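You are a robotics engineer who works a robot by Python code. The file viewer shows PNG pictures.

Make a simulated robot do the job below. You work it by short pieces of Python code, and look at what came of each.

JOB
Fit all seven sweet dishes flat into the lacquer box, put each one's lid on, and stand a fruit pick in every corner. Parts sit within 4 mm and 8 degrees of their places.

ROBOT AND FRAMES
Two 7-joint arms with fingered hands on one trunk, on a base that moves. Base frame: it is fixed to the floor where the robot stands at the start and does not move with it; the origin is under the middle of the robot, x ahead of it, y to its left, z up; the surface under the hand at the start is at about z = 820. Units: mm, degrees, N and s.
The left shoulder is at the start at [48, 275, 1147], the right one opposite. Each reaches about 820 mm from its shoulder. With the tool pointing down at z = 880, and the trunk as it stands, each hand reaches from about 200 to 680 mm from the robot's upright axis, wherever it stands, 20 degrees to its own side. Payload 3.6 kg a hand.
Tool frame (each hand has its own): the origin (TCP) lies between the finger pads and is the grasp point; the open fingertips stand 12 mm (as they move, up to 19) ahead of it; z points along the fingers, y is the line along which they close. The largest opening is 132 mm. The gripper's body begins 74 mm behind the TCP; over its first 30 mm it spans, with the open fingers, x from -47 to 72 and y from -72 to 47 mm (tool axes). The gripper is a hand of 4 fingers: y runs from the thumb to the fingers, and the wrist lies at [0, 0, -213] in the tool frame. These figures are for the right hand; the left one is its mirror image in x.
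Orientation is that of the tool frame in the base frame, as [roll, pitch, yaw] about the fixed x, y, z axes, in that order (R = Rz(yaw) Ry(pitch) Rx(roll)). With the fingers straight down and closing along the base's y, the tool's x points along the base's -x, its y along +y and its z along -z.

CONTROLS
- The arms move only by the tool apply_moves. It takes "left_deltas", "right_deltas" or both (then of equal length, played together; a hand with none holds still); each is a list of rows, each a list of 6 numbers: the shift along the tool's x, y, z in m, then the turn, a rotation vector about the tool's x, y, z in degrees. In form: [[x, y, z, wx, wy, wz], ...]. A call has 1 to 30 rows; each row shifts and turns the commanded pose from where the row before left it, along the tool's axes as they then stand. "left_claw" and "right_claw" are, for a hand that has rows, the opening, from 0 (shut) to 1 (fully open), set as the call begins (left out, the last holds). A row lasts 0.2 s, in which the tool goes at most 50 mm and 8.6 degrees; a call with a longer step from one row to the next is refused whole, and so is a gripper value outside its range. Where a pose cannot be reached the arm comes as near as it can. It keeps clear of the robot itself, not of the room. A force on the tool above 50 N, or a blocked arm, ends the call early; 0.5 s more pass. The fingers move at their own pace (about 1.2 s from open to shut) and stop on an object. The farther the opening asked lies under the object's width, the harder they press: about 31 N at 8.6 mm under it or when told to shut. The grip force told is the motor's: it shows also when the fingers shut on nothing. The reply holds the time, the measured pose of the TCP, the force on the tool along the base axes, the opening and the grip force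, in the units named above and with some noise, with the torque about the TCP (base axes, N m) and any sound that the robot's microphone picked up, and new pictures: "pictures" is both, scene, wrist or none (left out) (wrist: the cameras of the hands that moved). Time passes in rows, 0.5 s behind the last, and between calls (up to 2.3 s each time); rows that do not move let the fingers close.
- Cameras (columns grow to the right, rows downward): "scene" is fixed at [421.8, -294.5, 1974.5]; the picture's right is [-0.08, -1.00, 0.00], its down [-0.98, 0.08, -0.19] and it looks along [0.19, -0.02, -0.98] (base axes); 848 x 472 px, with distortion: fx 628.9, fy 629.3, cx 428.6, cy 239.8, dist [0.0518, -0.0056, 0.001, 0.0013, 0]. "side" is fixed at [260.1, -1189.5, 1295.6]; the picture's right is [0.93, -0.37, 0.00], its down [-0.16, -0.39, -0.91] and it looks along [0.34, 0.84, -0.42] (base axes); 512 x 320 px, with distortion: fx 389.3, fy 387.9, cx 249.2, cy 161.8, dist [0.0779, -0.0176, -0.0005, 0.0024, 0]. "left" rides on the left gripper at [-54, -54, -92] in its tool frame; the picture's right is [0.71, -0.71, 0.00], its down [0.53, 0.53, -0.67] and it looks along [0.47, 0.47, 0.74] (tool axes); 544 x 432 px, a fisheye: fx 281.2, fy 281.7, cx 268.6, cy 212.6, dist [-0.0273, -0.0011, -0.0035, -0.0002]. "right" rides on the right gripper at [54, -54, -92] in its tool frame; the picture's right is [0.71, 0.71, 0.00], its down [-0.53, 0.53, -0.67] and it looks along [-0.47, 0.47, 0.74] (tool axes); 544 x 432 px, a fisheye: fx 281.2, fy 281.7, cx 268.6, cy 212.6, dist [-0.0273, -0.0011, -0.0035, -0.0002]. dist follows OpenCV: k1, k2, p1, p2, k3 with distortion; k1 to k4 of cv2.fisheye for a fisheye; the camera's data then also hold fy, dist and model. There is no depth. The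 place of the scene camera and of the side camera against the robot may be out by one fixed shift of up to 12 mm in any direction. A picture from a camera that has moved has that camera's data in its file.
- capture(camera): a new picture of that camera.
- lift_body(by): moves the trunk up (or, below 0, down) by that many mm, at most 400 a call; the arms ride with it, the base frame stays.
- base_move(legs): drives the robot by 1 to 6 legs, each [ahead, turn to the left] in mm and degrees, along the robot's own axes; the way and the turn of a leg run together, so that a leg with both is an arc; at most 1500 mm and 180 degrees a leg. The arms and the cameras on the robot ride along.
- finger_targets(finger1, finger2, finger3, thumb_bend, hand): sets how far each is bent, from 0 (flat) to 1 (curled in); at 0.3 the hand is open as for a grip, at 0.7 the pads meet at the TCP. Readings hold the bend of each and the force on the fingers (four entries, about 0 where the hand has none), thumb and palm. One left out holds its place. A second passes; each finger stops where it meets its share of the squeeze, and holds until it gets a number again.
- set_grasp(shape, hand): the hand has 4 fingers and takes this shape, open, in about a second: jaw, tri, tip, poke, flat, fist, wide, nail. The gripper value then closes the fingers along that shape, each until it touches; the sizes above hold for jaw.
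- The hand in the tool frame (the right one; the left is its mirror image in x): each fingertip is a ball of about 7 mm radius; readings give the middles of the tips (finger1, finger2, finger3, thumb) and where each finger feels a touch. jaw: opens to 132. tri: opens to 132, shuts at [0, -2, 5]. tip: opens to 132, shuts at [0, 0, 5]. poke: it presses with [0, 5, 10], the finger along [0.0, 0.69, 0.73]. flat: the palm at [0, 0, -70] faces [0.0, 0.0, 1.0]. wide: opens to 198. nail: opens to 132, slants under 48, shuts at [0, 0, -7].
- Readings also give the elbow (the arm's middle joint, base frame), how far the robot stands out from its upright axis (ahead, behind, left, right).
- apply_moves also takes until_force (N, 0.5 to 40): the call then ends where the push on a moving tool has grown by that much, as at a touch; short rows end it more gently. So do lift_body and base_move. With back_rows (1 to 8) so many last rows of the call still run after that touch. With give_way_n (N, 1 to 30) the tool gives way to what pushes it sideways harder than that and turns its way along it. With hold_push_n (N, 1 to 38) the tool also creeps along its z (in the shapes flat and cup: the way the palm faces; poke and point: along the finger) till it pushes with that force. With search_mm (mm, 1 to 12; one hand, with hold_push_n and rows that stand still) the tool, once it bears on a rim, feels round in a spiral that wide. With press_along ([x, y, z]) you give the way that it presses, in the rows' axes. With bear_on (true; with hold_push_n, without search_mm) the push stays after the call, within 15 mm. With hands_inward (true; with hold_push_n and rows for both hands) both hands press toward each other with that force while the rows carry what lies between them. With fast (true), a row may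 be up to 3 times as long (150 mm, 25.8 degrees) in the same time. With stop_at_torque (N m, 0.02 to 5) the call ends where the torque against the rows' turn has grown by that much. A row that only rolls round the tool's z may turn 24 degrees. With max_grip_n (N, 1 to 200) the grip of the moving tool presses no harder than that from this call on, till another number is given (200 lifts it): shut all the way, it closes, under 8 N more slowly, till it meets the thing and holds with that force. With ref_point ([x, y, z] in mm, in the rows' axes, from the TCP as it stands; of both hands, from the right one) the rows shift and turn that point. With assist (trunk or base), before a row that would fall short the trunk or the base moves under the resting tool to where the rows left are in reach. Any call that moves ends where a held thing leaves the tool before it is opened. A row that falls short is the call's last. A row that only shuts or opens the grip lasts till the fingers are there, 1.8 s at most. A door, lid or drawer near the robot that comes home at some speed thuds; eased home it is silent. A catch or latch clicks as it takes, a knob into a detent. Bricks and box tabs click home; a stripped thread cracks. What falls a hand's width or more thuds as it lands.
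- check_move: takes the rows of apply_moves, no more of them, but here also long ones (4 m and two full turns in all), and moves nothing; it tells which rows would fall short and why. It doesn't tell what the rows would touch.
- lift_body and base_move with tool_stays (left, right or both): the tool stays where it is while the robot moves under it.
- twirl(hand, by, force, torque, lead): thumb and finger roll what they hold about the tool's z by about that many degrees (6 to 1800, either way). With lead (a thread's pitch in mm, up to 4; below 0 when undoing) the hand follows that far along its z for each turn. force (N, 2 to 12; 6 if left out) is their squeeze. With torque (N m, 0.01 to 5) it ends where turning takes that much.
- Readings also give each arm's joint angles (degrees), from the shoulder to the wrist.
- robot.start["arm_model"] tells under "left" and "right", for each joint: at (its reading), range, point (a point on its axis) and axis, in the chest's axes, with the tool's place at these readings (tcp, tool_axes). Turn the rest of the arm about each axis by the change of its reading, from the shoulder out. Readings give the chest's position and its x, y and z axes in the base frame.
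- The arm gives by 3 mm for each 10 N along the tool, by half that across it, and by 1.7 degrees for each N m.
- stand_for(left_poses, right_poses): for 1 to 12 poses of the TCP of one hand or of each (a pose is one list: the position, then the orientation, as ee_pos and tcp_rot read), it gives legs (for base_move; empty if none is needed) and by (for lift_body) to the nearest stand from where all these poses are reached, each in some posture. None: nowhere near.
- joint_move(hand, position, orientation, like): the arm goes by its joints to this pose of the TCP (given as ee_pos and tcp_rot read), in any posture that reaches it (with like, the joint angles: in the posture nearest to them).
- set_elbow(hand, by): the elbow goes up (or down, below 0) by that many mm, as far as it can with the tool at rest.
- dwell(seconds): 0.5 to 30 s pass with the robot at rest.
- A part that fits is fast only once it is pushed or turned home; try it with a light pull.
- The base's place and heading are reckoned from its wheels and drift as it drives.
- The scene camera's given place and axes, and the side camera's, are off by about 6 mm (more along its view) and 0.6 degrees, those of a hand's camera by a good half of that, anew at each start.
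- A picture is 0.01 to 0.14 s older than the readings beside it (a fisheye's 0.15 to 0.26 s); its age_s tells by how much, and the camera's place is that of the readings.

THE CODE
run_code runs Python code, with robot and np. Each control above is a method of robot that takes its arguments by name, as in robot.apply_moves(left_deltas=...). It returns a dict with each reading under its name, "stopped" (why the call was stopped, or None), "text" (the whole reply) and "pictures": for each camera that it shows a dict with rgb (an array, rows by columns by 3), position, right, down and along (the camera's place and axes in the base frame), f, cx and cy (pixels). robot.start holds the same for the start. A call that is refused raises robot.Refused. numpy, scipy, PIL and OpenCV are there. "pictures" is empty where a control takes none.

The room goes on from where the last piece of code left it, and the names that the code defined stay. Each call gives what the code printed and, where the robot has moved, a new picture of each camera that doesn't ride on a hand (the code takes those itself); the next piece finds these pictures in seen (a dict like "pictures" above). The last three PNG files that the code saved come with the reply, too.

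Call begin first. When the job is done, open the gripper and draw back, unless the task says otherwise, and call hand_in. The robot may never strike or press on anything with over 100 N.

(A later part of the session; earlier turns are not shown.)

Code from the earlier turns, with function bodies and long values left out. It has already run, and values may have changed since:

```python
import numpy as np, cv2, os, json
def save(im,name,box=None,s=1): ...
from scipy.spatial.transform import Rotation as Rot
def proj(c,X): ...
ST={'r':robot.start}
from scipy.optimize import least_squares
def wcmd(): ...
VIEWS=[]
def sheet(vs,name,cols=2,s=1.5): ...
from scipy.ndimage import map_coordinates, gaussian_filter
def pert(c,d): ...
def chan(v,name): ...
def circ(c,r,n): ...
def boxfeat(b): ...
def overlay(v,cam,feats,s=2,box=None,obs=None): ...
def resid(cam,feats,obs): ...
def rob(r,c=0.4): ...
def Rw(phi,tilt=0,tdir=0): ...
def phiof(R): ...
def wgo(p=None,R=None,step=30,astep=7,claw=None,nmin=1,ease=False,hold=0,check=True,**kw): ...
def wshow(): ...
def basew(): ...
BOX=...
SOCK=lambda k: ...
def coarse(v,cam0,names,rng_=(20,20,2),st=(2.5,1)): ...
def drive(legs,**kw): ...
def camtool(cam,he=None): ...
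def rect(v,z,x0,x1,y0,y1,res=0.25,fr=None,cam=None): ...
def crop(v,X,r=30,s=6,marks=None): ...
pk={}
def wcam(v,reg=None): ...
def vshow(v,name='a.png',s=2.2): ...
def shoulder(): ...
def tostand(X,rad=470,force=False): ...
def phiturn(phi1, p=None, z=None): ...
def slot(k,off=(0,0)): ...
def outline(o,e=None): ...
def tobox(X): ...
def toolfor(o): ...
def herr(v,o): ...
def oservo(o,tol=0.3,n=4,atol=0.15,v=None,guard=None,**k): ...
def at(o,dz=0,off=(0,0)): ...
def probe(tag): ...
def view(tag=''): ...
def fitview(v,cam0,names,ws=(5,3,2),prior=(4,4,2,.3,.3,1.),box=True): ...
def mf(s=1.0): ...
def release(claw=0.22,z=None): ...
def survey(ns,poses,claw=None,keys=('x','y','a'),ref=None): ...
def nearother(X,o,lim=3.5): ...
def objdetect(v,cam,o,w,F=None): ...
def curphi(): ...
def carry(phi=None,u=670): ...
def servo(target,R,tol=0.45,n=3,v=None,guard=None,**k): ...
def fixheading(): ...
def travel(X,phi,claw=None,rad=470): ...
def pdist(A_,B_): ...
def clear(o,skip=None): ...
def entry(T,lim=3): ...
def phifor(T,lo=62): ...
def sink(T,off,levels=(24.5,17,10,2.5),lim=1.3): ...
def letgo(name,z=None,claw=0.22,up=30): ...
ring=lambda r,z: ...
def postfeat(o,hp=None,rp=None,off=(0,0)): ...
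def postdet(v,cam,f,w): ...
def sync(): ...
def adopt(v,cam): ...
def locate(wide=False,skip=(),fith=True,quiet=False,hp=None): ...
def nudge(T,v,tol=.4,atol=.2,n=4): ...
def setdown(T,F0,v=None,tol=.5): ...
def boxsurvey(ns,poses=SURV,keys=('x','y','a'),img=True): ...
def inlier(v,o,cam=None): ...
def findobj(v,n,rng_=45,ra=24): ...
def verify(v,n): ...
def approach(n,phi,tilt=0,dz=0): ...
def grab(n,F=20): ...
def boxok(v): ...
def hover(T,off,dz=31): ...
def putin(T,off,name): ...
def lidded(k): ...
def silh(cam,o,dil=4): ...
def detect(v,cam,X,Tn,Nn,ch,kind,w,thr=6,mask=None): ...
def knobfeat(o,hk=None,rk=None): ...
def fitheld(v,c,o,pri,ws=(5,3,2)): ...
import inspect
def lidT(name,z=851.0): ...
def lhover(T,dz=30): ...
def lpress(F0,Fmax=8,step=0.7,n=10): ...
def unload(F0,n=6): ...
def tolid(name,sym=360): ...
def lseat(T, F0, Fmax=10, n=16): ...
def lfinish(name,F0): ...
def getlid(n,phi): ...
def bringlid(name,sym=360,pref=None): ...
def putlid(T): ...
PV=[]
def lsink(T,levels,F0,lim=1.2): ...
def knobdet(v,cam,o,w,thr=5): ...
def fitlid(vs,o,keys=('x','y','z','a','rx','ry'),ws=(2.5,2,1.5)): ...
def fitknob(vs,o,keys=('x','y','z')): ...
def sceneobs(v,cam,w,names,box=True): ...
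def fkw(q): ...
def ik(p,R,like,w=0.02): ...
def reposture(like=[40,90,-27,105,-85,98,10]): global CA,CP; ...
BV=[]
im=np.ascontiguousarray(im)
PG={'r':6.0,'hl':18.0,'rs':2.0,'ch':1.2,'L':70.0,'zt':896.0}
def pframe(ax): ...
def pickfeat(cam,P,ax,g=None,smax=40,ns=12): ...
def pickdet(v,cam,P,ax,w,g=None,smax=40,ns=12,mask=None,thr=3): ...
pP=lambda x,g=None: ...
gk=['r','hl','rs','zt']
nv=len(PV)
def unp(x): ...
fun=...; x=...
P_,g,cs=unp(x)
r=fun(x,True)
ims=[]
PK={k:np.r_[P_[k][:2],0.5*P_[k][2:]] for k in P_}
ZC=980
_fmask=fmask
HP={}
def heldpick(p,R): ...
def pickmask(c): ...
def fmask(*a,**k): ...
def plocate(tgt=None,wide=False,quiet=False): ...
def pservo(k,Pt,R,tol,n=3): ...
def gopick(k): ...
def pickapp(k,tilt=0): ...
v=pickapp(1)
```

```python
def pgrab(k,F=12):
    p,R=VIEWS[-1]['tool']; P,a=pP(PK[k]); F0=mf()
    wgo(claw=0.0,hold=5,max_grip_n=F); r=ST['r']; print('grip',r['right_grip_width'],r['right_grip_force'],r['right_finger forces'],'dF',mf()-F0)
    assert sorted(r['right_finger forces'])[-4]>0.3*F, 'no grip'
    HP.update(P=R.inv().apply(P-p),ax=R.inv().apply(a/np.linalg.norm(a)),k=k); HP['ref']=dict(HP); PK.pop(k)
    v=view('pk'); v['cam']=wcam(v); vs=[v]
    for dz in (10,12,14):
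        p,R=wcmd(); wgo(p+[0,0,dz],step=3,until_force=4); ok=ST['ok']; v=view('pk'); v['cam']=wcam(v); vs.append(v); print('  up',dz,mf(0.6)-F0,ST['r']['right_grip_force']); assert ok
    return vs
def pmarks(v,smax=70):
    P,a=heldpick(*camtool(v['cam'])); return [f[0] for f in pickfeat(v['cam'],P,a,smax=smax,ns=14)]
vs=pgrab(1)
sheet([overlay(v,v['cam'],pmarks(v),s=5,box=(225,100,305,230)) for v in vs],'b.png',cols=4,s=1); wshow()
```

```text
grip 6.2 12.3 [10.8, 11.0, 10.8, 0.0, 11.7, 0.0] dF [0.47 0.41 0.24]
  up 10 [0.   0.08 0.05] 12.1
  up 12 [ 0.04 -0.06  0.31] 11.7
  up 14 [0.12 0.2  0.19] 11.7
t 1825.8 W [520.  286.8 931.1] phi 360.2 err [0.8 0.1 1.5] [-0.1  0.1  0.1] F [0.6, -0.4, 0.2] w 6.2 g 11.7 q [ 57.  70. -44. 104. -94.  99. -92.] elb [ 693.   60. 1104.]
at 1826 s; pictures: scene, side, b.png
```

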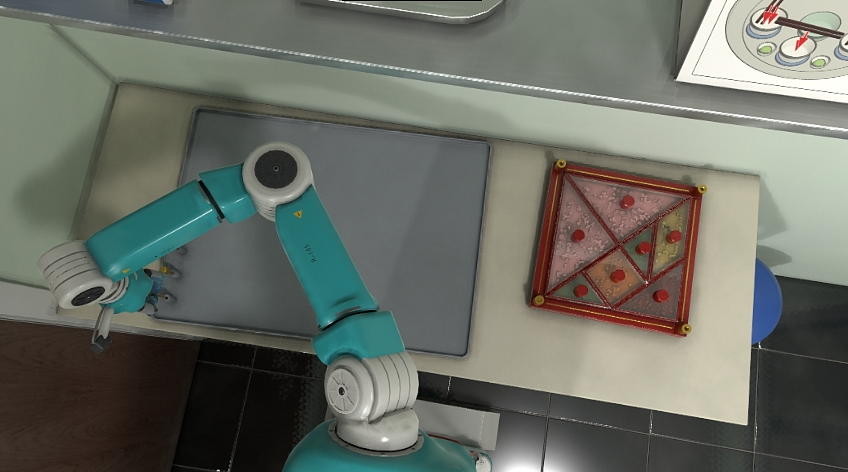

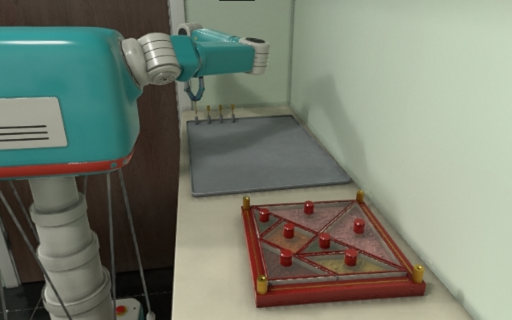

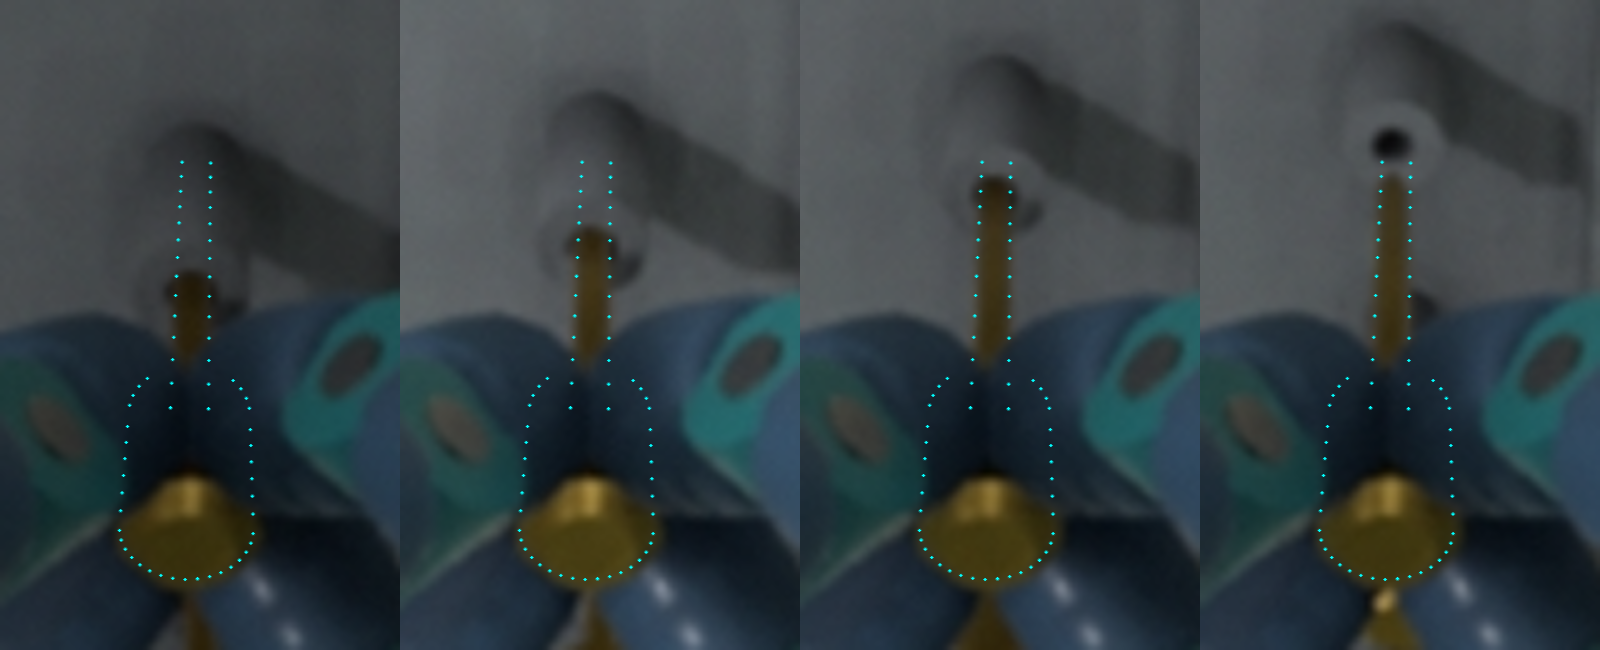

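```python
PG['L']=66.5
def fitpick(v,quiet=False):
    c=v['cam']; p,R=camtool(c); ref=HP['ref']; P0,a0=p+R.apply(ref['P']),R.apply(ref['ax']); nm=np.zeros((432,544),bool)
    def mk(x):
        P=P0+x[:3]; tip=P0-PG['L']*a0+np.r_[x[3:5],x[2]]; a=P-tip; return P,a/np.linalg.norm(a),{**PG,'r':5.85+x[5]}
    def ft(x):
        P,a,g=mk(x); F=pickfeat(c,P,a,g,smax=60,ns=16); d=c['position']-P; t=np.cross(a,d); t/=np.linalg.norm(t)
        return [F[0],F[3],((P-PG['L']*a)[None],t[None],-a[None],'Y','fall')]
    x=np.zeros(6); P,a=heldpick(p,R); x[:3]=P-P0; x[3:5]=((P-PG['L']*a)-(P0-PG['L']*a0))[:2]
    for w in (4,2.5,2):
        F=ft(x); O=[detect(v,c,*f,w,thr=2.5,mask=nm) for f in F]
        O[1][2][np.tile(np.linspace(PG['hl']+1,60,16)<36,2)]=False
        x=least_squares(lambda x:np.r_[rob(resid(c,ft(x)[:2],O[:2]),0.4)/0.4,resid(c,ft(x)[2:],O[2:])/0.5,x/[.8,.8,.4,2,2,.3]],x).x
    P,a,g=mk(x); HP.update(P=R.inv().apply(P-p),ax=R.inv().apply(a)); v['pO']=O; v['pF']=ft(x)
    if not quiet: print('pick fit',x,'n',[int(o[2].sum()) for o in O],'med %.2f'%np.median(abs(resid(c,ft(x),O))),'top',HP['P'],'tip',HP['P']-PG['L']*HP['ax'],'lean',np.degrees(a[:2]))
    return v
def pview():
    v=view('pk'); v['cam']=wcam(v); return v
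def standv(X,ahead=350):
    d=X[1]-ahead-shoulder()[1]
    if abs(d)>25: drive([[d,0]]); return True
def tipat(X,Rp=None):
    # tool pose that has the pick upright with its tip at X
    R=Rw(360) if Rp is None else Rp; a=R.apply(HP['ax']); ax=np.cross(a,[0,0,1]); R=Rot.from_rotvec(ax/max(np.linalg.norm(ax),1e-9)*np.arcsin(np.linalg.norm(ax)))*R
    return np.array(X,float)-R.apply(HP['P']-PG['L']*HP['ax']),R
p,R=wcmd(); wgo((p[0],p[1],ZC),step=15,ease=True); wgo((600,200,ZC),ease=True)
v=fitpick(pview()); v2=fitpick(pview()); save(overlay(v2,v2['cam'],[f[0] for f in v2['pF']],s=6,box=(225,100,305,230),obs=v2['pO']),'a.png')
carry(360); S=np.array(SOCK('NR')); standv(S); v=locate(wide=True); print(basew())
wgo(*tipat(S+[0,0,30]),ease=True); v=locate(); wshow(); vshow(v,'b.png')
```

```text
pick fit [ 0.29  0.27  0.02  1.13 -0.78  0.06] n [17, 18, 1] med 0.26 top [ 0.2   0.36 -2.88] tip [-0.97 -0.12 63.61] lean [-0.39  1.13]
pick fit [ 0.32  0.24  0.02  0.79 -0.77  0.03] n [17, 18, 1] med 0.25 top [ 0.16  0.36 -2.88] tip [-0.72 -0.35 63.61] lean [-0.08  1.02]
v534 TCP [ 659.97 -617.13  979.86] phi 359.75 lean [ 0.02 -0.13] | coarse [201.7  -5.5  -0.5   0.  131.3] d [-0.89  0.33 -0.84 -0.07] n 157 med 0.17 sd [0.23 0.24 0.04]
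[  148.1  -1009.23    89.15]
v535 TCP [ 604.63 -617.34  963.95] phi 359.74 lean [-0.17  0.76] | d [-0.76 -0.07 -0.12  0.16] n 120 med 0.15 sd [0.26 0.31 0.04]
t 1841.8 W [ 604.5 -617.2  964.2] phi 359.7 err [-0.2  0.2  0.2] [-0.  -0.1 -0.1] F [0.1, -0.1, -1.3] w 6.8 g 12.3 q [  50.   93.  -41.  110.  -82.   91. -104.] elb [ 726. -883. 1164.]
at 1842 s; pictures: scene, side, a.png, b.png
```

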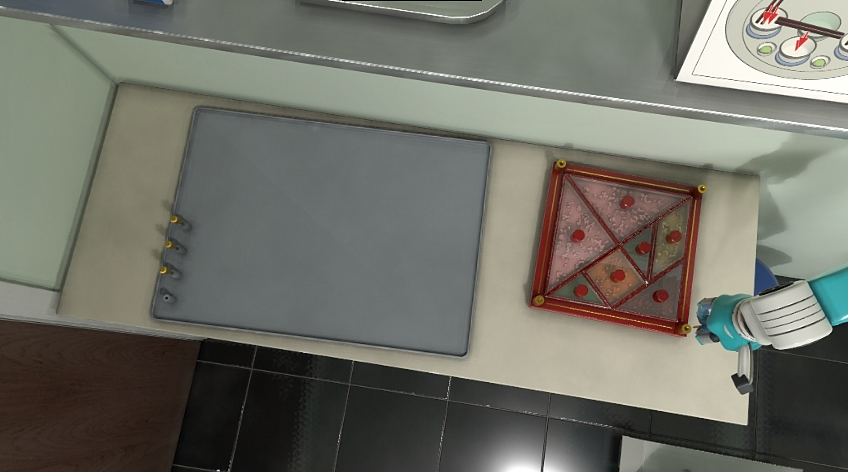

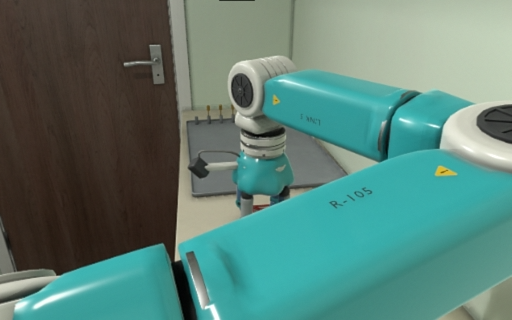

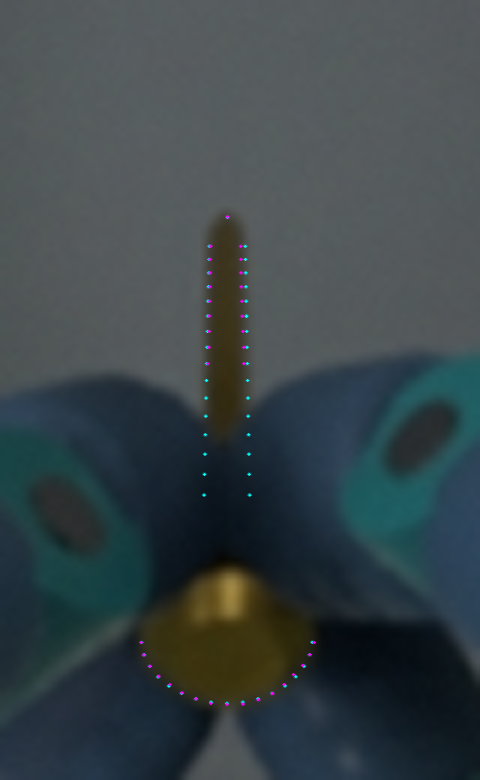

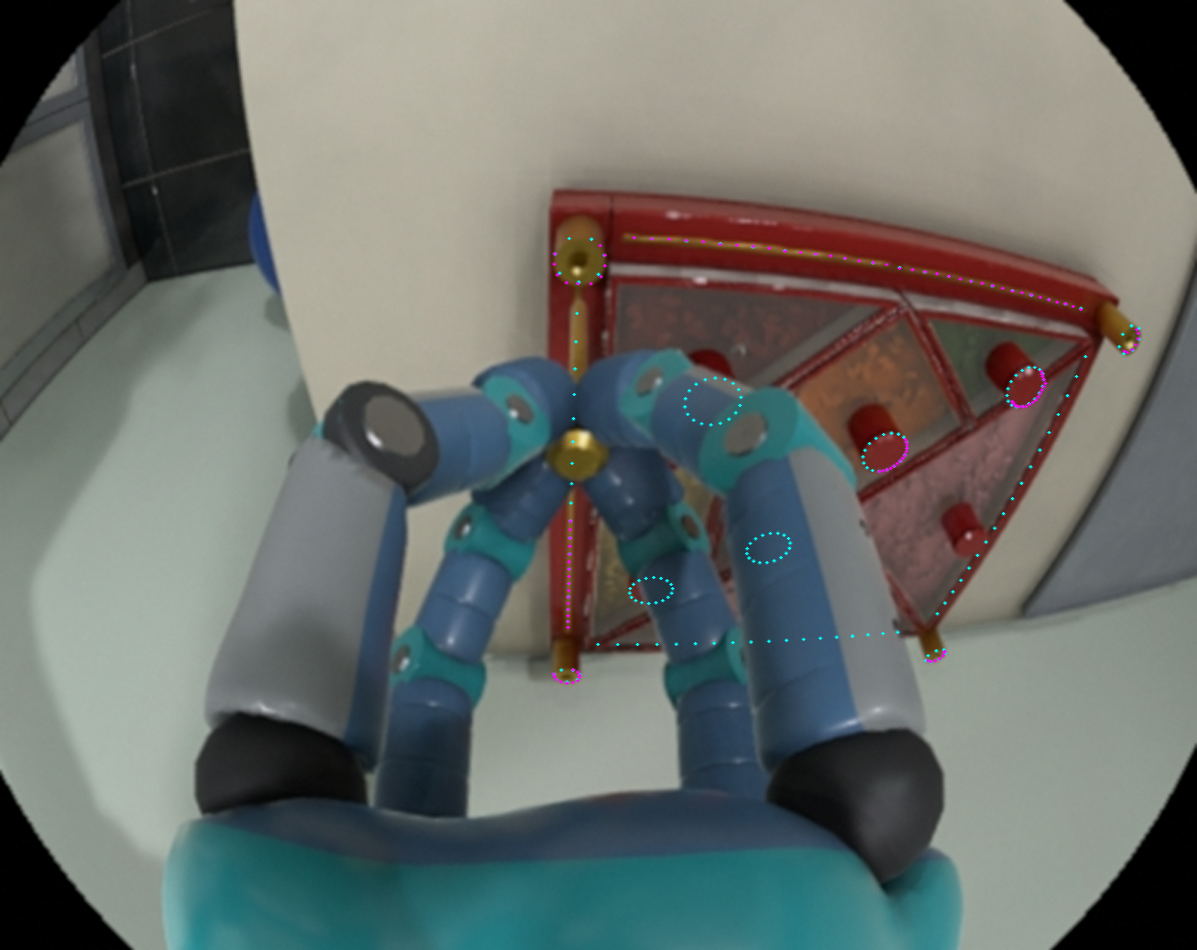

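```python
def sockfit(v,S):
    c=v['cam']; x=np.zeros(2); ft=lambda x:circ(S+[x[0],x[1],0],BOX['ro'],48)+('Y','fall')
    for w in (3,2):
        f=ft(x); q,n,ok,b=detect(v,c,*f,w,thr=4); d=c['position']-f[0]; ok&=(d*f[2]).sum(1)/np.linalg.norm(d[:,:2],axis=1)<0.15; O=[(q,n,ok,b)]
        x=least_squares(lambda x:np.r_[rob(resid(c,[ft(x)],O),.4)/.4,x/1.0],x).x
    v['sO']=O; return S+[x[0],x[1],0],int(ok.sum())
def tipnow(v):
    P,a=heldpick(*v['tool']); return P-PG['L']*a,a
def sservo(S,h,Rp=None,tol=0.4,n=4):
    for i in range(n+1):
        v=locate(quiet=True); Sl,m=sockfit(v,S); t,a=tipnow(v); e=Sl+[0,0,h]-t; print('  v%d sock'%v['i'],(Sl-S)[:2],m,'tip err',e,'lean',np.degrees(a[:2]),'F',ST['r']['right_mean force'])
        if i==n or (np.linalg.norm(e[:2])<tol and abs(e[2])<1.2): break
        wgo(*tipat(Sl+[0,0,h],Rp),hold=2,until_force=2.5)
    return v,Sl
def tipcrop(v,S): return crop(v,S,r=32,s=9,marks=[circ(S,BOX['ro'],24)[0],S[None],tipnow(v)[0][None]])
wgo(*tipat(S+[0,0,10]),step=6,until_force=2.5); v,Sl=sservo(S,10,tol=0.8,n=2); c0=tipcrop(v,Sl)
wgo(*tipat(Sl+[0,0,3]),step=3,until_force=2.5); v,Sl=sservo(S,3); save(np.hstack([c0,tipcrop(v,Sl)]),'b.png')
```

```text
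v536 sock [ 1.56 -0.  ] 19 tip err [0.69 0.27 0.17] lean [ 0.17 -0.19] F [0.22, -0.03, -0.02]
  v537 sock [1.49 0.12] 19 tip err [0.29 0.03 0.45] lean [ 0.17 -0.24] F [0.25, 0.06, -0.33]
at 1845 s; pictures: scene, side, b.png
```

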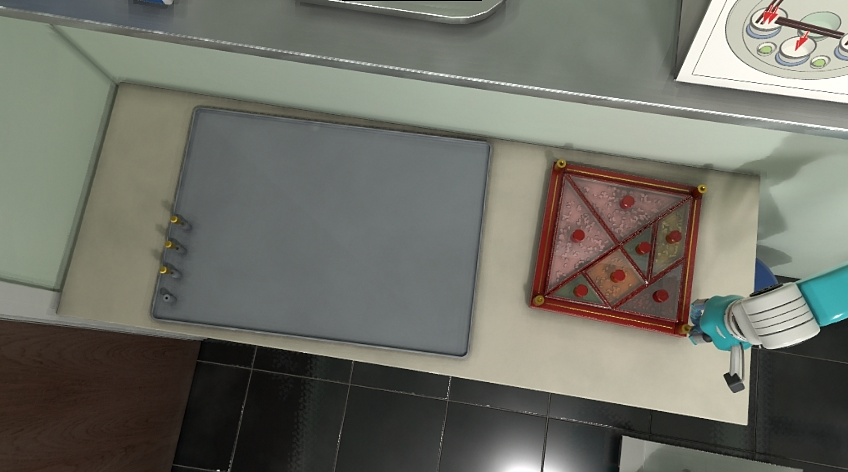

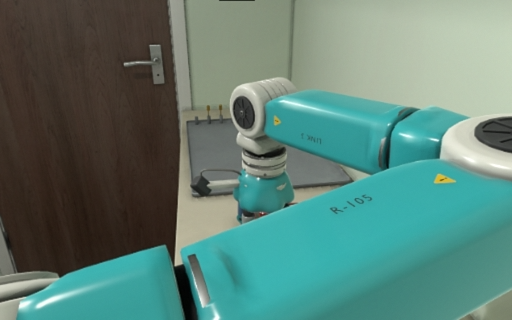

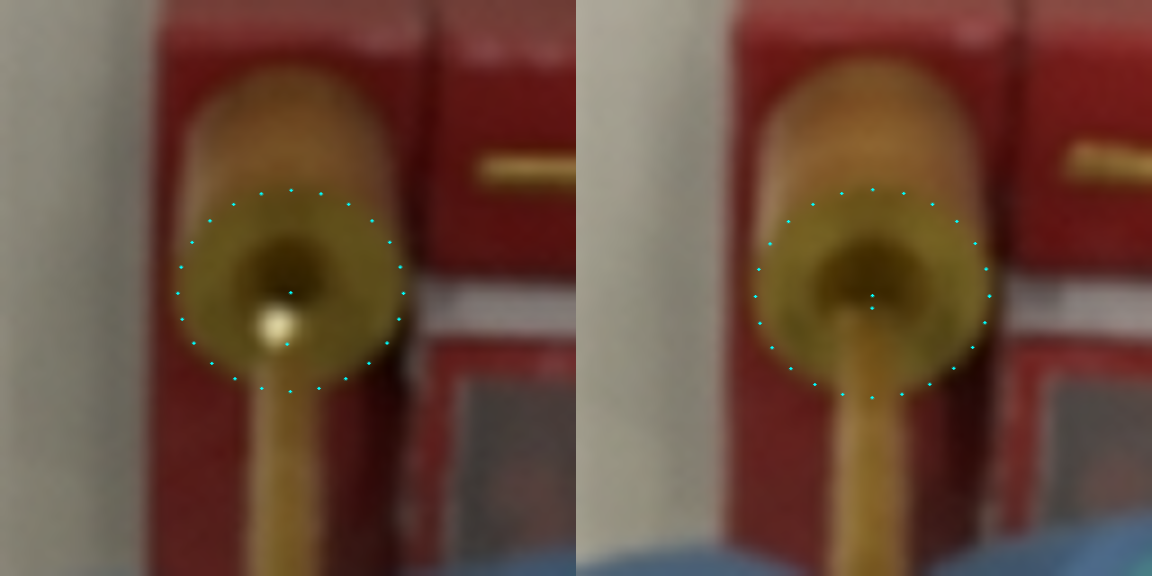

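```python
def socketfit(name,vs,free=True):
    S=np.array(SOCK(name)); x=np.array([0,0,0,0.]); ft=lambda x:circ(S+x[:3],8+x[3],40)+('Y','fall')
    vs=[v for v in vs if np.linalg.norm(v['cam']['position']-S)<260]
    for w in (3,2.5,2):
        f=ft(x); OB=[]
        for v in vs:
            q,n,ok,b=detect(v,v['cam'],*f,w,thr=5); d=v['cam']['position']-f[0]; ok&=(d*f[2]).sum(1)/np.linalg.norm(d[:,:2],axis=1)<0.05
            ok&=np.hypot(q[:,0]-268,q[:,1]-213)<300; OB.append([(q,n,ok,b)]); v.pop('_ch',None) if v['i']<len(VIEWS)-8 else None
        wt=[1/np.sqrt(sum(np.linalg.norm(v['cam']['position']-u['cam']['position'])<25 for u in vs)) for v in vs]
        s=least_squares(lambda x:np.concatenate([a*rob(resid(v['cam'],[ft(x)],o),.4)/.4 for v,o,a in zip(vs,OB,wt)]+[x/5]),x); x=s.x
    r=np.concatenate([resid(v['cam'],[ft(x)],o) for v,o in zip(vs,OB)])
    print(name,x,'sd',np.sqrt(np.diag(np.linalg.inv(s.jac.T@s.jac))),len(vs),len(r),'med %.2f'%np.median(abs(r))); return S+x[:3],8+x[3]
vs=[v for v in VIEWS[285:] if 'cam' in v and 'mask' in v and v['cam']['position'][1]<-200 and v['tag']=='loc']
SK={k:socketfit(k,vs) for k in ('NR','NL','FR','FL')}
```

```text
NR [0.43 0.19 0.01 0.17] sd [0.04 0.03 0.13 0.03] 172 837 med 0.48
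NL [ 0.26 -0.25 -0.25  0.12] sd [0.05 0.06 0.13 0.06] 153 702 med 0.37
FR [-0.27  0.11  1.08 -0.35] sd [0.17 0.09 0.14 0.08] 93 753 med 0.13
FL [ 0.67  0.53  0.18 -0.35] sd [0.22 0.2  0.19 0.15] 52 687 med 0.19
at 1845 s; pictures: none, as the robot has not moved
```

```python
def pinsert(Sl,Rp=None,levels=(-1,-4,-8,-13,-18,-22,-25,-28,-31,-34,-37,-40,-43,-46),F0=None):
    F0=mf(1.5) if F0 is None else F0; Sl=Sl.copy(); cs=[]
    for h in levels:
        for tr in range(3):
            wgo(*tipat(Sl+[0,0,h],Rp),step=1.5,until_force=2.5); ok=ST['ok']; v=locate(quiet=True); d=mf(0.8)-F0; t,a=tipnow(v); l=np.linalg.norm(d[:2])
            print('  h',h,'tip',t-Sl,'dF',d,'' if ok else 'STOP',ST['extra'] or '')
            if ok and l>0.9 and d[2]<1.2 and tr<2: Sl[:2]+=0.5*d[:2]/l; continue
            break
        if not ok or d[2]>1.2 or l>3: return v,Sl,F0,h
    return v,Sl,F0,None
v,Sl2,F0,h=pinsert(Sl); wshow(); save(np.hstack([tipcrop(v,Sl),cv2.resize(v['rgb'],(725,576))]),'b.png')
```

```text
h -1 tip [-0.03  0.1  -0.72] dF [-0.03 -0.07  0.39]  
  h -4 tip [ 0.25  0.05 -3.29] dF [-0.12 -0.31  0.11]  
  h -8 tip [ 0.28 -0.51 -7.76] dF [-0.67 -0.17  0.04]  
  h -13 tip [ -0.09   0.15 -12.99] dF [-0.28 -0.23  0.26]  
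  h -18 tip [  0.36  -0.71 -18.56] dF [-0.47  0.11 -0.11]  
STOPPED: stopped in row 3 (right hand): the force on the tool changed by as much as was asked; the commanded pose now lies on the row's line, as far along as the tool got
NOTE: stopped in row 3 (right hand): the force on the tool changed by as much as was asked; the commanded pose now lies on the row's line, as far along as the tool got
  h -22 tip [ -0.15  -0.52 -20.6 ] dF [-0.12  0.03  2.6 ] STOP 
t 1862.1 W [ 605.7 -618.2  914.8] phi 359.9 err [-0.  -0.6  1. ] [ 0.1 -0.1  0. ] F [0.0, 0.9, 1.7] w 7.1 g 12.6 q [  45.   91.  -43.  111.  -87.   85. -104.] elb [ 733. -881. 1148.]
at 1862 s; pictures: scene, side, b.png
```

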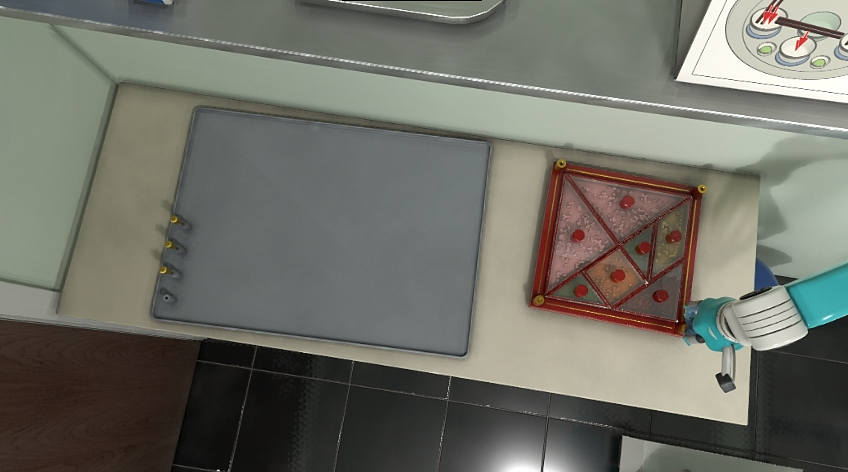

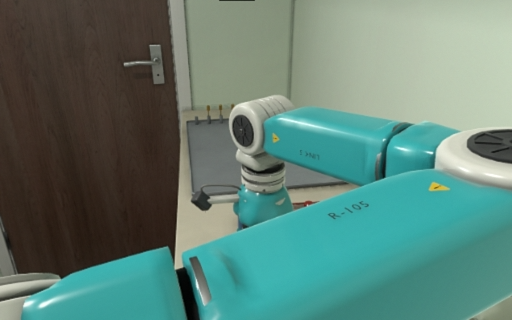

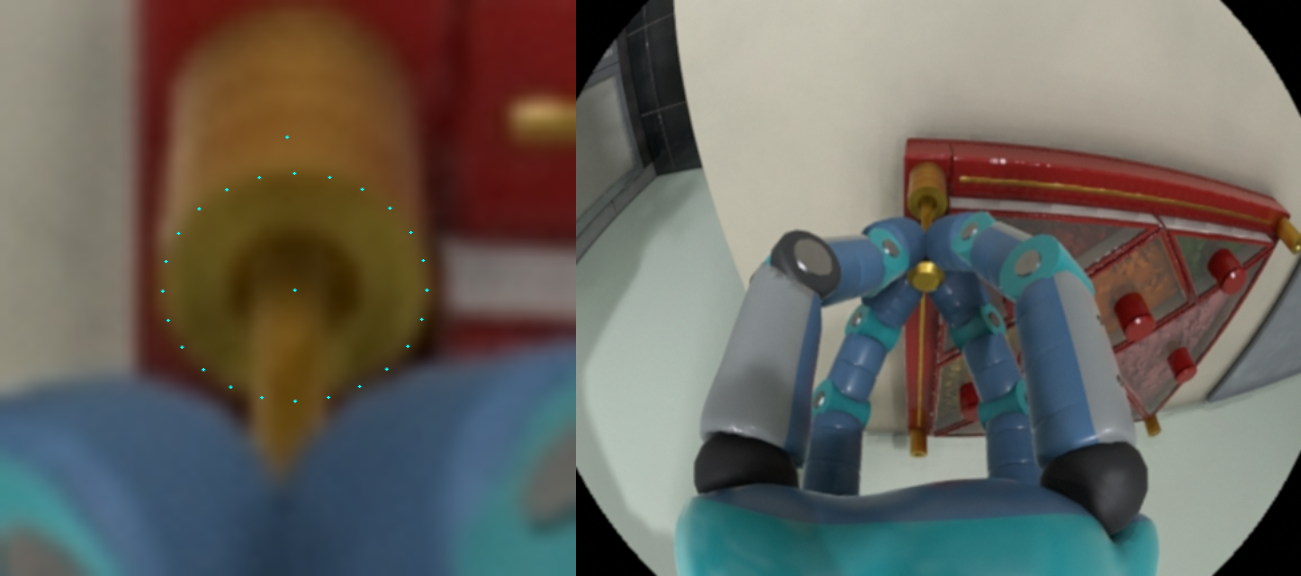

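```python
def pconfirm(Sl,F0,Fmax=4.5):
    for i in range(4):
        d=mf(0.8)-F0; v=locate(quiet=True); t,a=tipnow(v); print('  tip',t-Sl,'dF',d)
        if d[2]>Fmax: break
        p,R=wcmd(); wgo(p+[0,0,-0.8],hold=1)
    return t-Sl
STOOD={}
def pletgo(name,Sl,F0):
    unload(F0); v=locate(quiet=True); p,R=wcmd()
    wgo(claw=0.22,hold=5); k=HP['k']; HP.clear(); STOOD[name]=Sl.copy(); v0=locate(quiet=True)
    wgo(p+[0,0,30],step=6,until_force=3); assert ST['ok']; v1=locate(quiet=True)
    wgo((p[0]-min(40,max(0,p[0]-820)),p[1],ZC),ease=True); v2=locate(quiet=True); wshow()
    P=Sl+[0,0,46]
    save(np.hstack([crop(v,Sl+[0,0,25],r=60,s=4.5,marks=[f[0] for f in pickfeat(v['cam'],P,[0,0,1],smax=44)]) for v in (v0,v1,v2)]),'b.png'); return v2
ZC=995
e=pconfirm(Sl2,F0)
v=pletgo('NR',Sl2,F0)
```

```text
tip [ -0.09  -0.51 -20.62] dF [-0.13 -0.22  2.53]
  tip [ -0.28   0.08 -20.85] dF [-0.01 -0.4   4.05]
  tip [ -0.29   0.04 -20.78] dF [0.28 0.06 4.04]
  tip [ -0.33  -0.2  -21.06] dF [-0.31 -0.15  5.89]
  unloaded [ 0.22 -0.11 -0.3 ]
t 1882.4 W [ 606.2 -617.4  993.9] phi 359.9 err [ 0.2 -0.3 -0.4] [-0.1  0.1  0.1] F [0.5, -0.2, -0.1] w 30.3 g 0.1 q [  52.   94.  -38.  109.  -80.   95. -104.] elb [ 726. -883. 1174.]
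at 1882 s; pictures: scene, side, b.png
```

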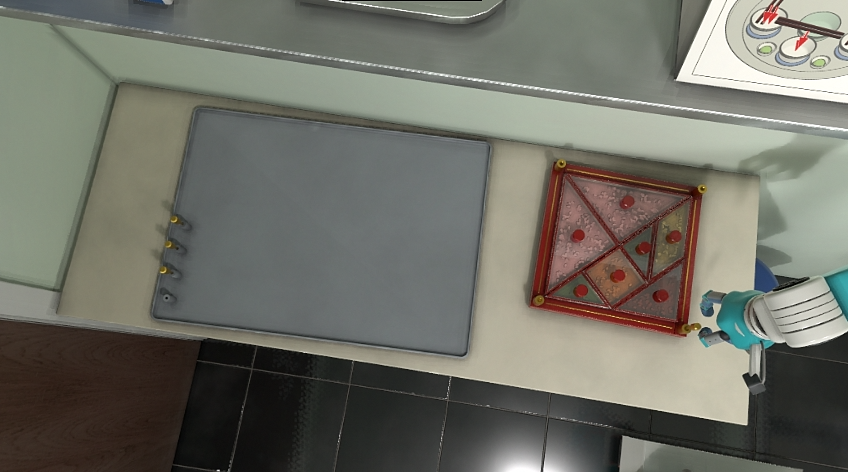

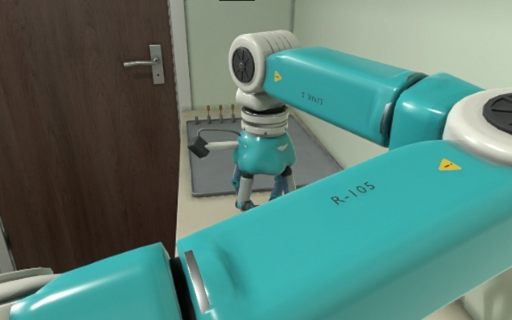

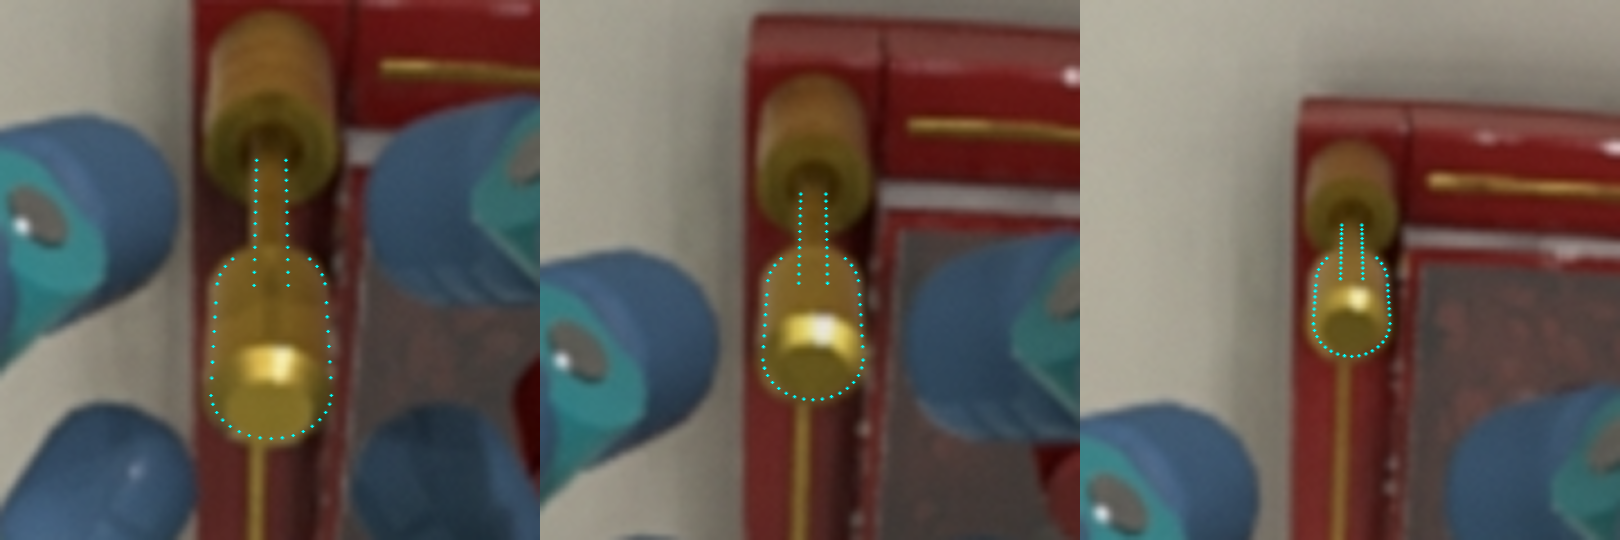

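```python
def stoodmask(c):
    m=np.zeros((432,544),np.uint8)
    for S in STOOD.values():
        if (S-c['position'])@c['along']<30: continue
        for s0,s1,r in ((46,27,6.8),(27,0,2.6)):
            cv2.fillConvexPoly(m,cv2.convexHull(np.clip(np.vstack([proj(c,circ(S+[0,0,s],r,16)[0]) for s in (s0,s1)]),-2000,2000).round().astype(np.int32)),1)
    return cv2.dilate(m,np.ones((3,3),np.uint8))>0
def fmask(*a,**k):
    c=wcam(VIEWS[-1]); m=_fmask(*a,**k)|stoodmask(c)
    return m|pickmask(c) if HP else m
def takepick(k,tilt):
    v=gopick(k); v=pickapp(k,tilt); vshow(v,'a.png'); vs=pgrab(k)
    p,R=wcmd(); wgo((p[0],p[1],ZC),step=15,ease=True); wgo((600,200,ZC),ease=True)
    v=fitpick(pview()); v2=fitpick(pview())
    sheet([overlay(v,v['cam'],pmarks(v,66),s=5,box=(225,100,305,230)) for v in vs]+[overlay(v2,v2['cam'],[f[0] for f in v2['pF']],s=5,box=(225,100,305,230),obs=v2['pO'])],'b.png',cols=5,s=1); wshow()
takepick(2,6)
```

```text
v552 TCP [579.94 280.26 994.5 ] phi 360.39 lean [-0.06  0.14] coarse (array([ 3., -4.]), 26.0) d [-1.88 -0.9  -0.01  0.51] {2: (29, 30), 3: (44, 45), 4: (49, 49)}
v553 TCP [580.01 280.26 994.47] phi 360.39 lean [-0.06  0.13] coarse None d [-0.11  0.06  0.    0.01] {2: (29, 30), 3: (43, 44), 4: (49, 49)}
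[ 159.77 -152.91   89.55]
v554 TCP [563.94 287.43 944.23] phi 359.97 lean [6.11 0.25] coarse None d [-0.12 -0.86 -0.55 -0.01] {2: (45, 46), 3: (51, 51), 4: (51, 51)}
  servo [-0.34  0.41  0.79] [0.27 0.17 0.01] {2: (51, 51), 3: (50, 50), 4: (44, 44)}
  servo [-0.39  0.06  0.38] [ 0.1  -0.19  0.02] {2: (52, 52), 3: (52, 52), 4: (33, 34)}
F [ 0.12  0.03 -0.12]
t 1903.3 W [563.4 288.  893.7] phi 359.9 err [-0.2  0.1  0.1] [-0.   0.  -0.1] F [-0.3, -0.1, 1.2] w 30.3 g 0.0 q [ 54.  74. -48. 105. -99.  96. -94.] elb [ 708.   52. 1100.]
grip 7.4 12.4 [10.8, 11.1, 10.4, 0.0, 11.8, 0.0] dF [-0.39  0.02  0.08]
  up 10 [-0.43 -0.34 -0.08] 12.0
  up 12 [-0.12  0.18 -0.09] 12.0
  up 14 [-0.41  0.05  0.31] 11.8
pick fit [ 0.69 -0.22  0.15  2.75 -1.65 -0.3 ] n [17, 18, 1] med 0.34 top [-0.92  0.69 -2.95] tip [ 1.57 -3.57 63.36] lean [-1.76  1.19]
pick fit [ 0.67 -0.22  0.15  2.77 -1.62 -0.3 ] n [17, 18, 1] med 0.34 top [-0.91  0.68 -2.95] tip [ 1.58 -3.54 63.37] lean [-1.79  1.17]
t 1921.0 W [600.2 198.7 995.5] phi 359.9 err [ 0.2 -1.3  0.5] [-0.   0.  -0.1] F [-0.2, -0.6, -0.2] w 7.3 g 12.5 q [ 55.  98. -44. 121. -81.  94. -96.] elb [ 739.  -44. 1200.]
at 1921 s; pictures: scene, side, a.png, b.png
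```

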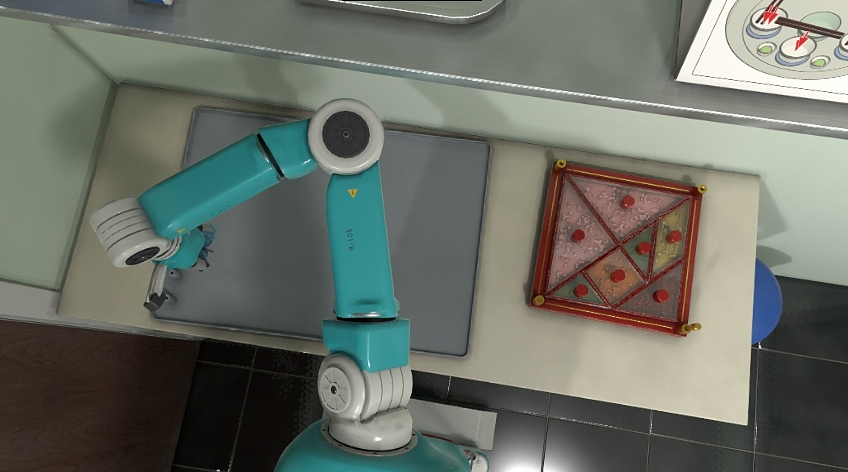

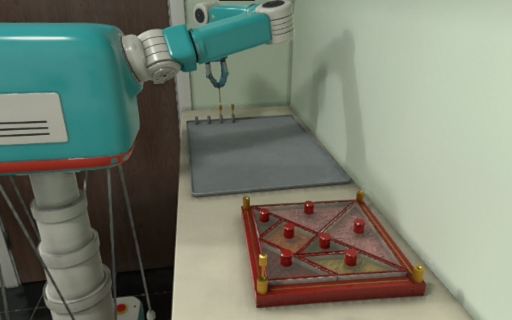

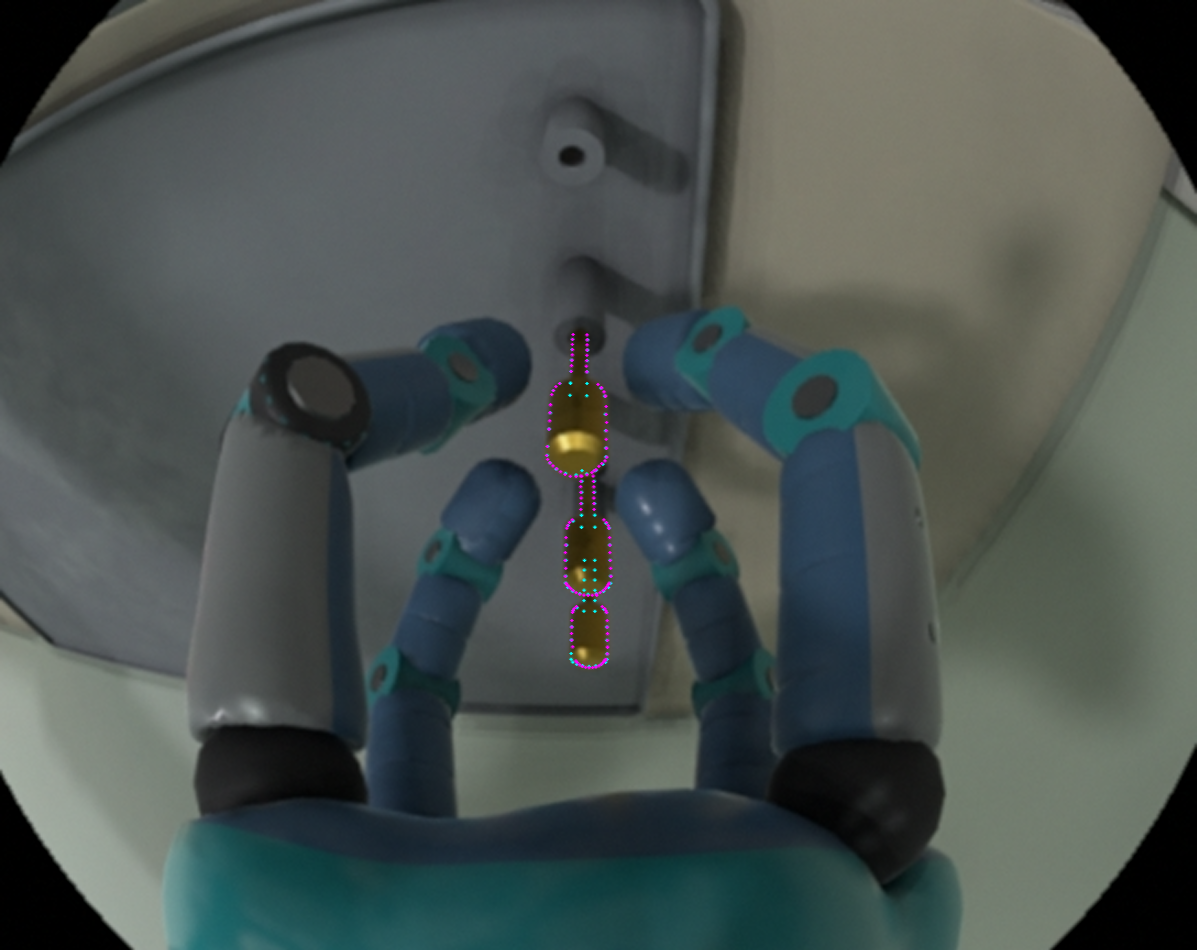

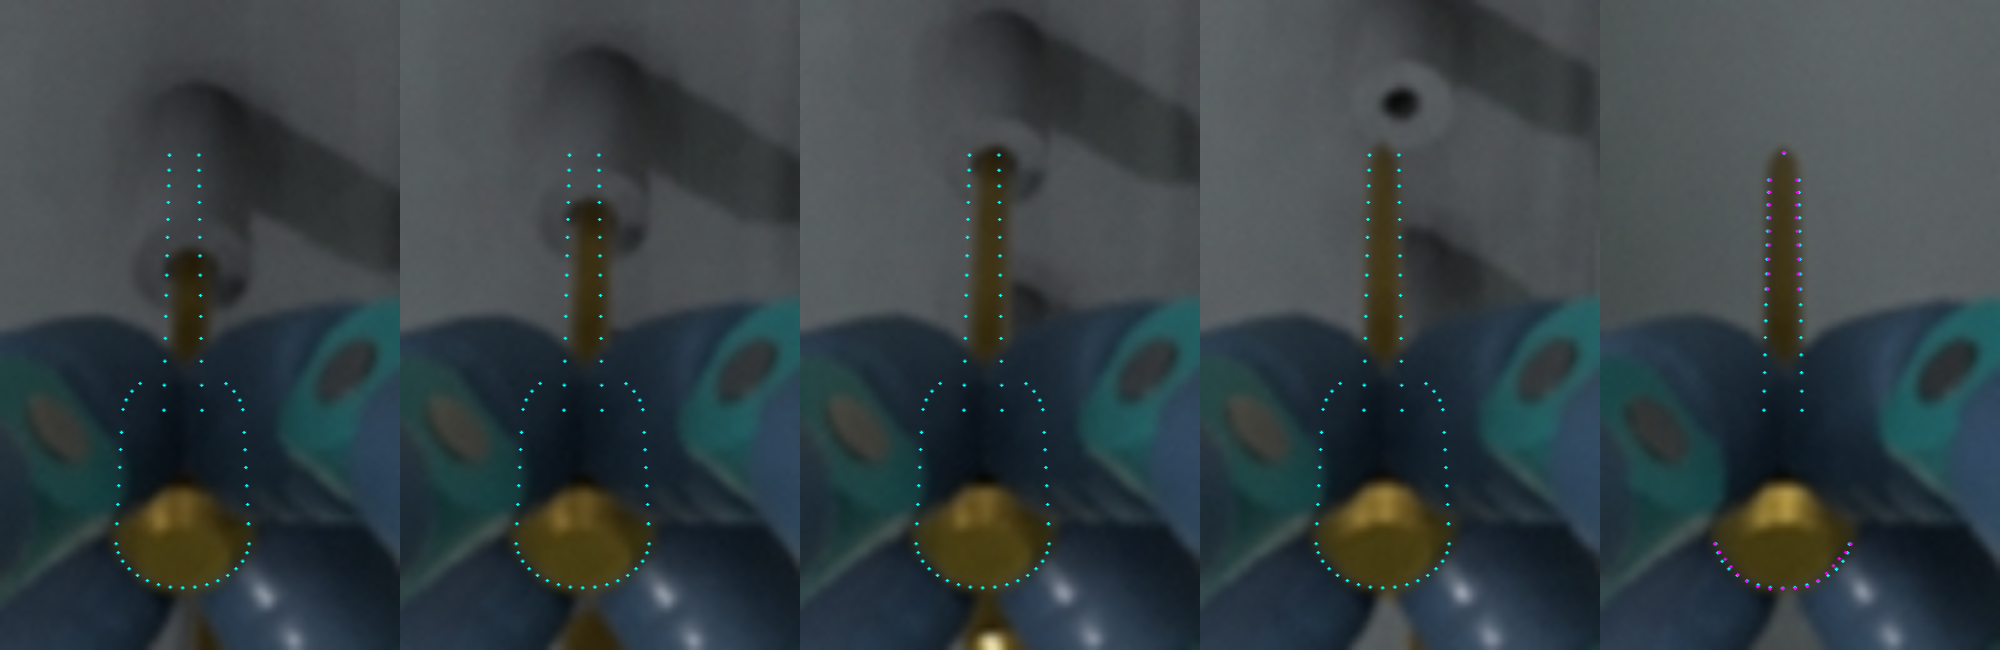

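```python
def bringpick(name,ahead=345):
    S=np.array(SOCK(name)); p,R=wcmd(); Rp=R
    wgo((670,shoulder()[1]+350,ZC),ease=True); standv(S,ahead); v=locate(wide=True); print(basew())
    pt,Rt=tipat(S+[0,0,60],Rp); print('tool lean',np.degrees(Rt.apply([0,0,1])[:2]))
    wgo((min(pt[0],815),pt[1],ZC),Rt,ease=True); v=locate(); wshow()
    wgo(*tipat(S+[0,0,40],Rp),step=6,until_force=3); assert ST['ok']; v=locate(); wshow(); vshow(v,'a.png')
    return S,Rp
S,Rp=bringpick('FR')
```

```text
v565 TCP [ 659.98 -606.39  995.02] phi 360.31 lean [ 5.84 -0.09] | coarse [202.7  -5.5   2.    0.  137. ] d [ 1.03 -0.63 -1.6  -0.1 ] n 144 med 0.15 sd [0.29 0.28 0.05]
[  151.72 -1007.11    89.86]
tool lean [4.09 1.05]
v566 TCP [ 814.69 -627.21  994.95] phi 359.89 lean [3.98 0.98] | d [ 0.11  0.2  -0.89  0.01] n 121 med 0.11 sd [0.26 0.25 0.05]
t 1932.2 W [ 814.5 -628.1  995.8] phi 359.8 err [-0.3 -1.   0.8] [-0.   0.  -0.1] F [0.5, 0.2, -0.4] w 7.5 g 12.2 q [  46.  102.  -45.   79.  -80.   89. -142.] elb [ 738. -915. 1200.]
v567 TCP [ 857.9  -625.78  973.56] phi 359.82 lean [3.96 0.95] | d [-0.94 -0.19 -0.86 -0.07] n 88 med 0.15 sd [0.3  0.27 0.06]
t 1935.2 W [ 857.7 -626.1  974.4] phi 359.7 err [-0.1  0.2  0.5] [-0.   0.1 -0.1] F [0.3, 0.5, -0.4] w 7.4 g 11.8 q [  45.   98.  -46.   68.  -82.   88. -151.] elb [ 736. -899. 1183.]
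at 1935 s; pictures: scene, side, a.png
```

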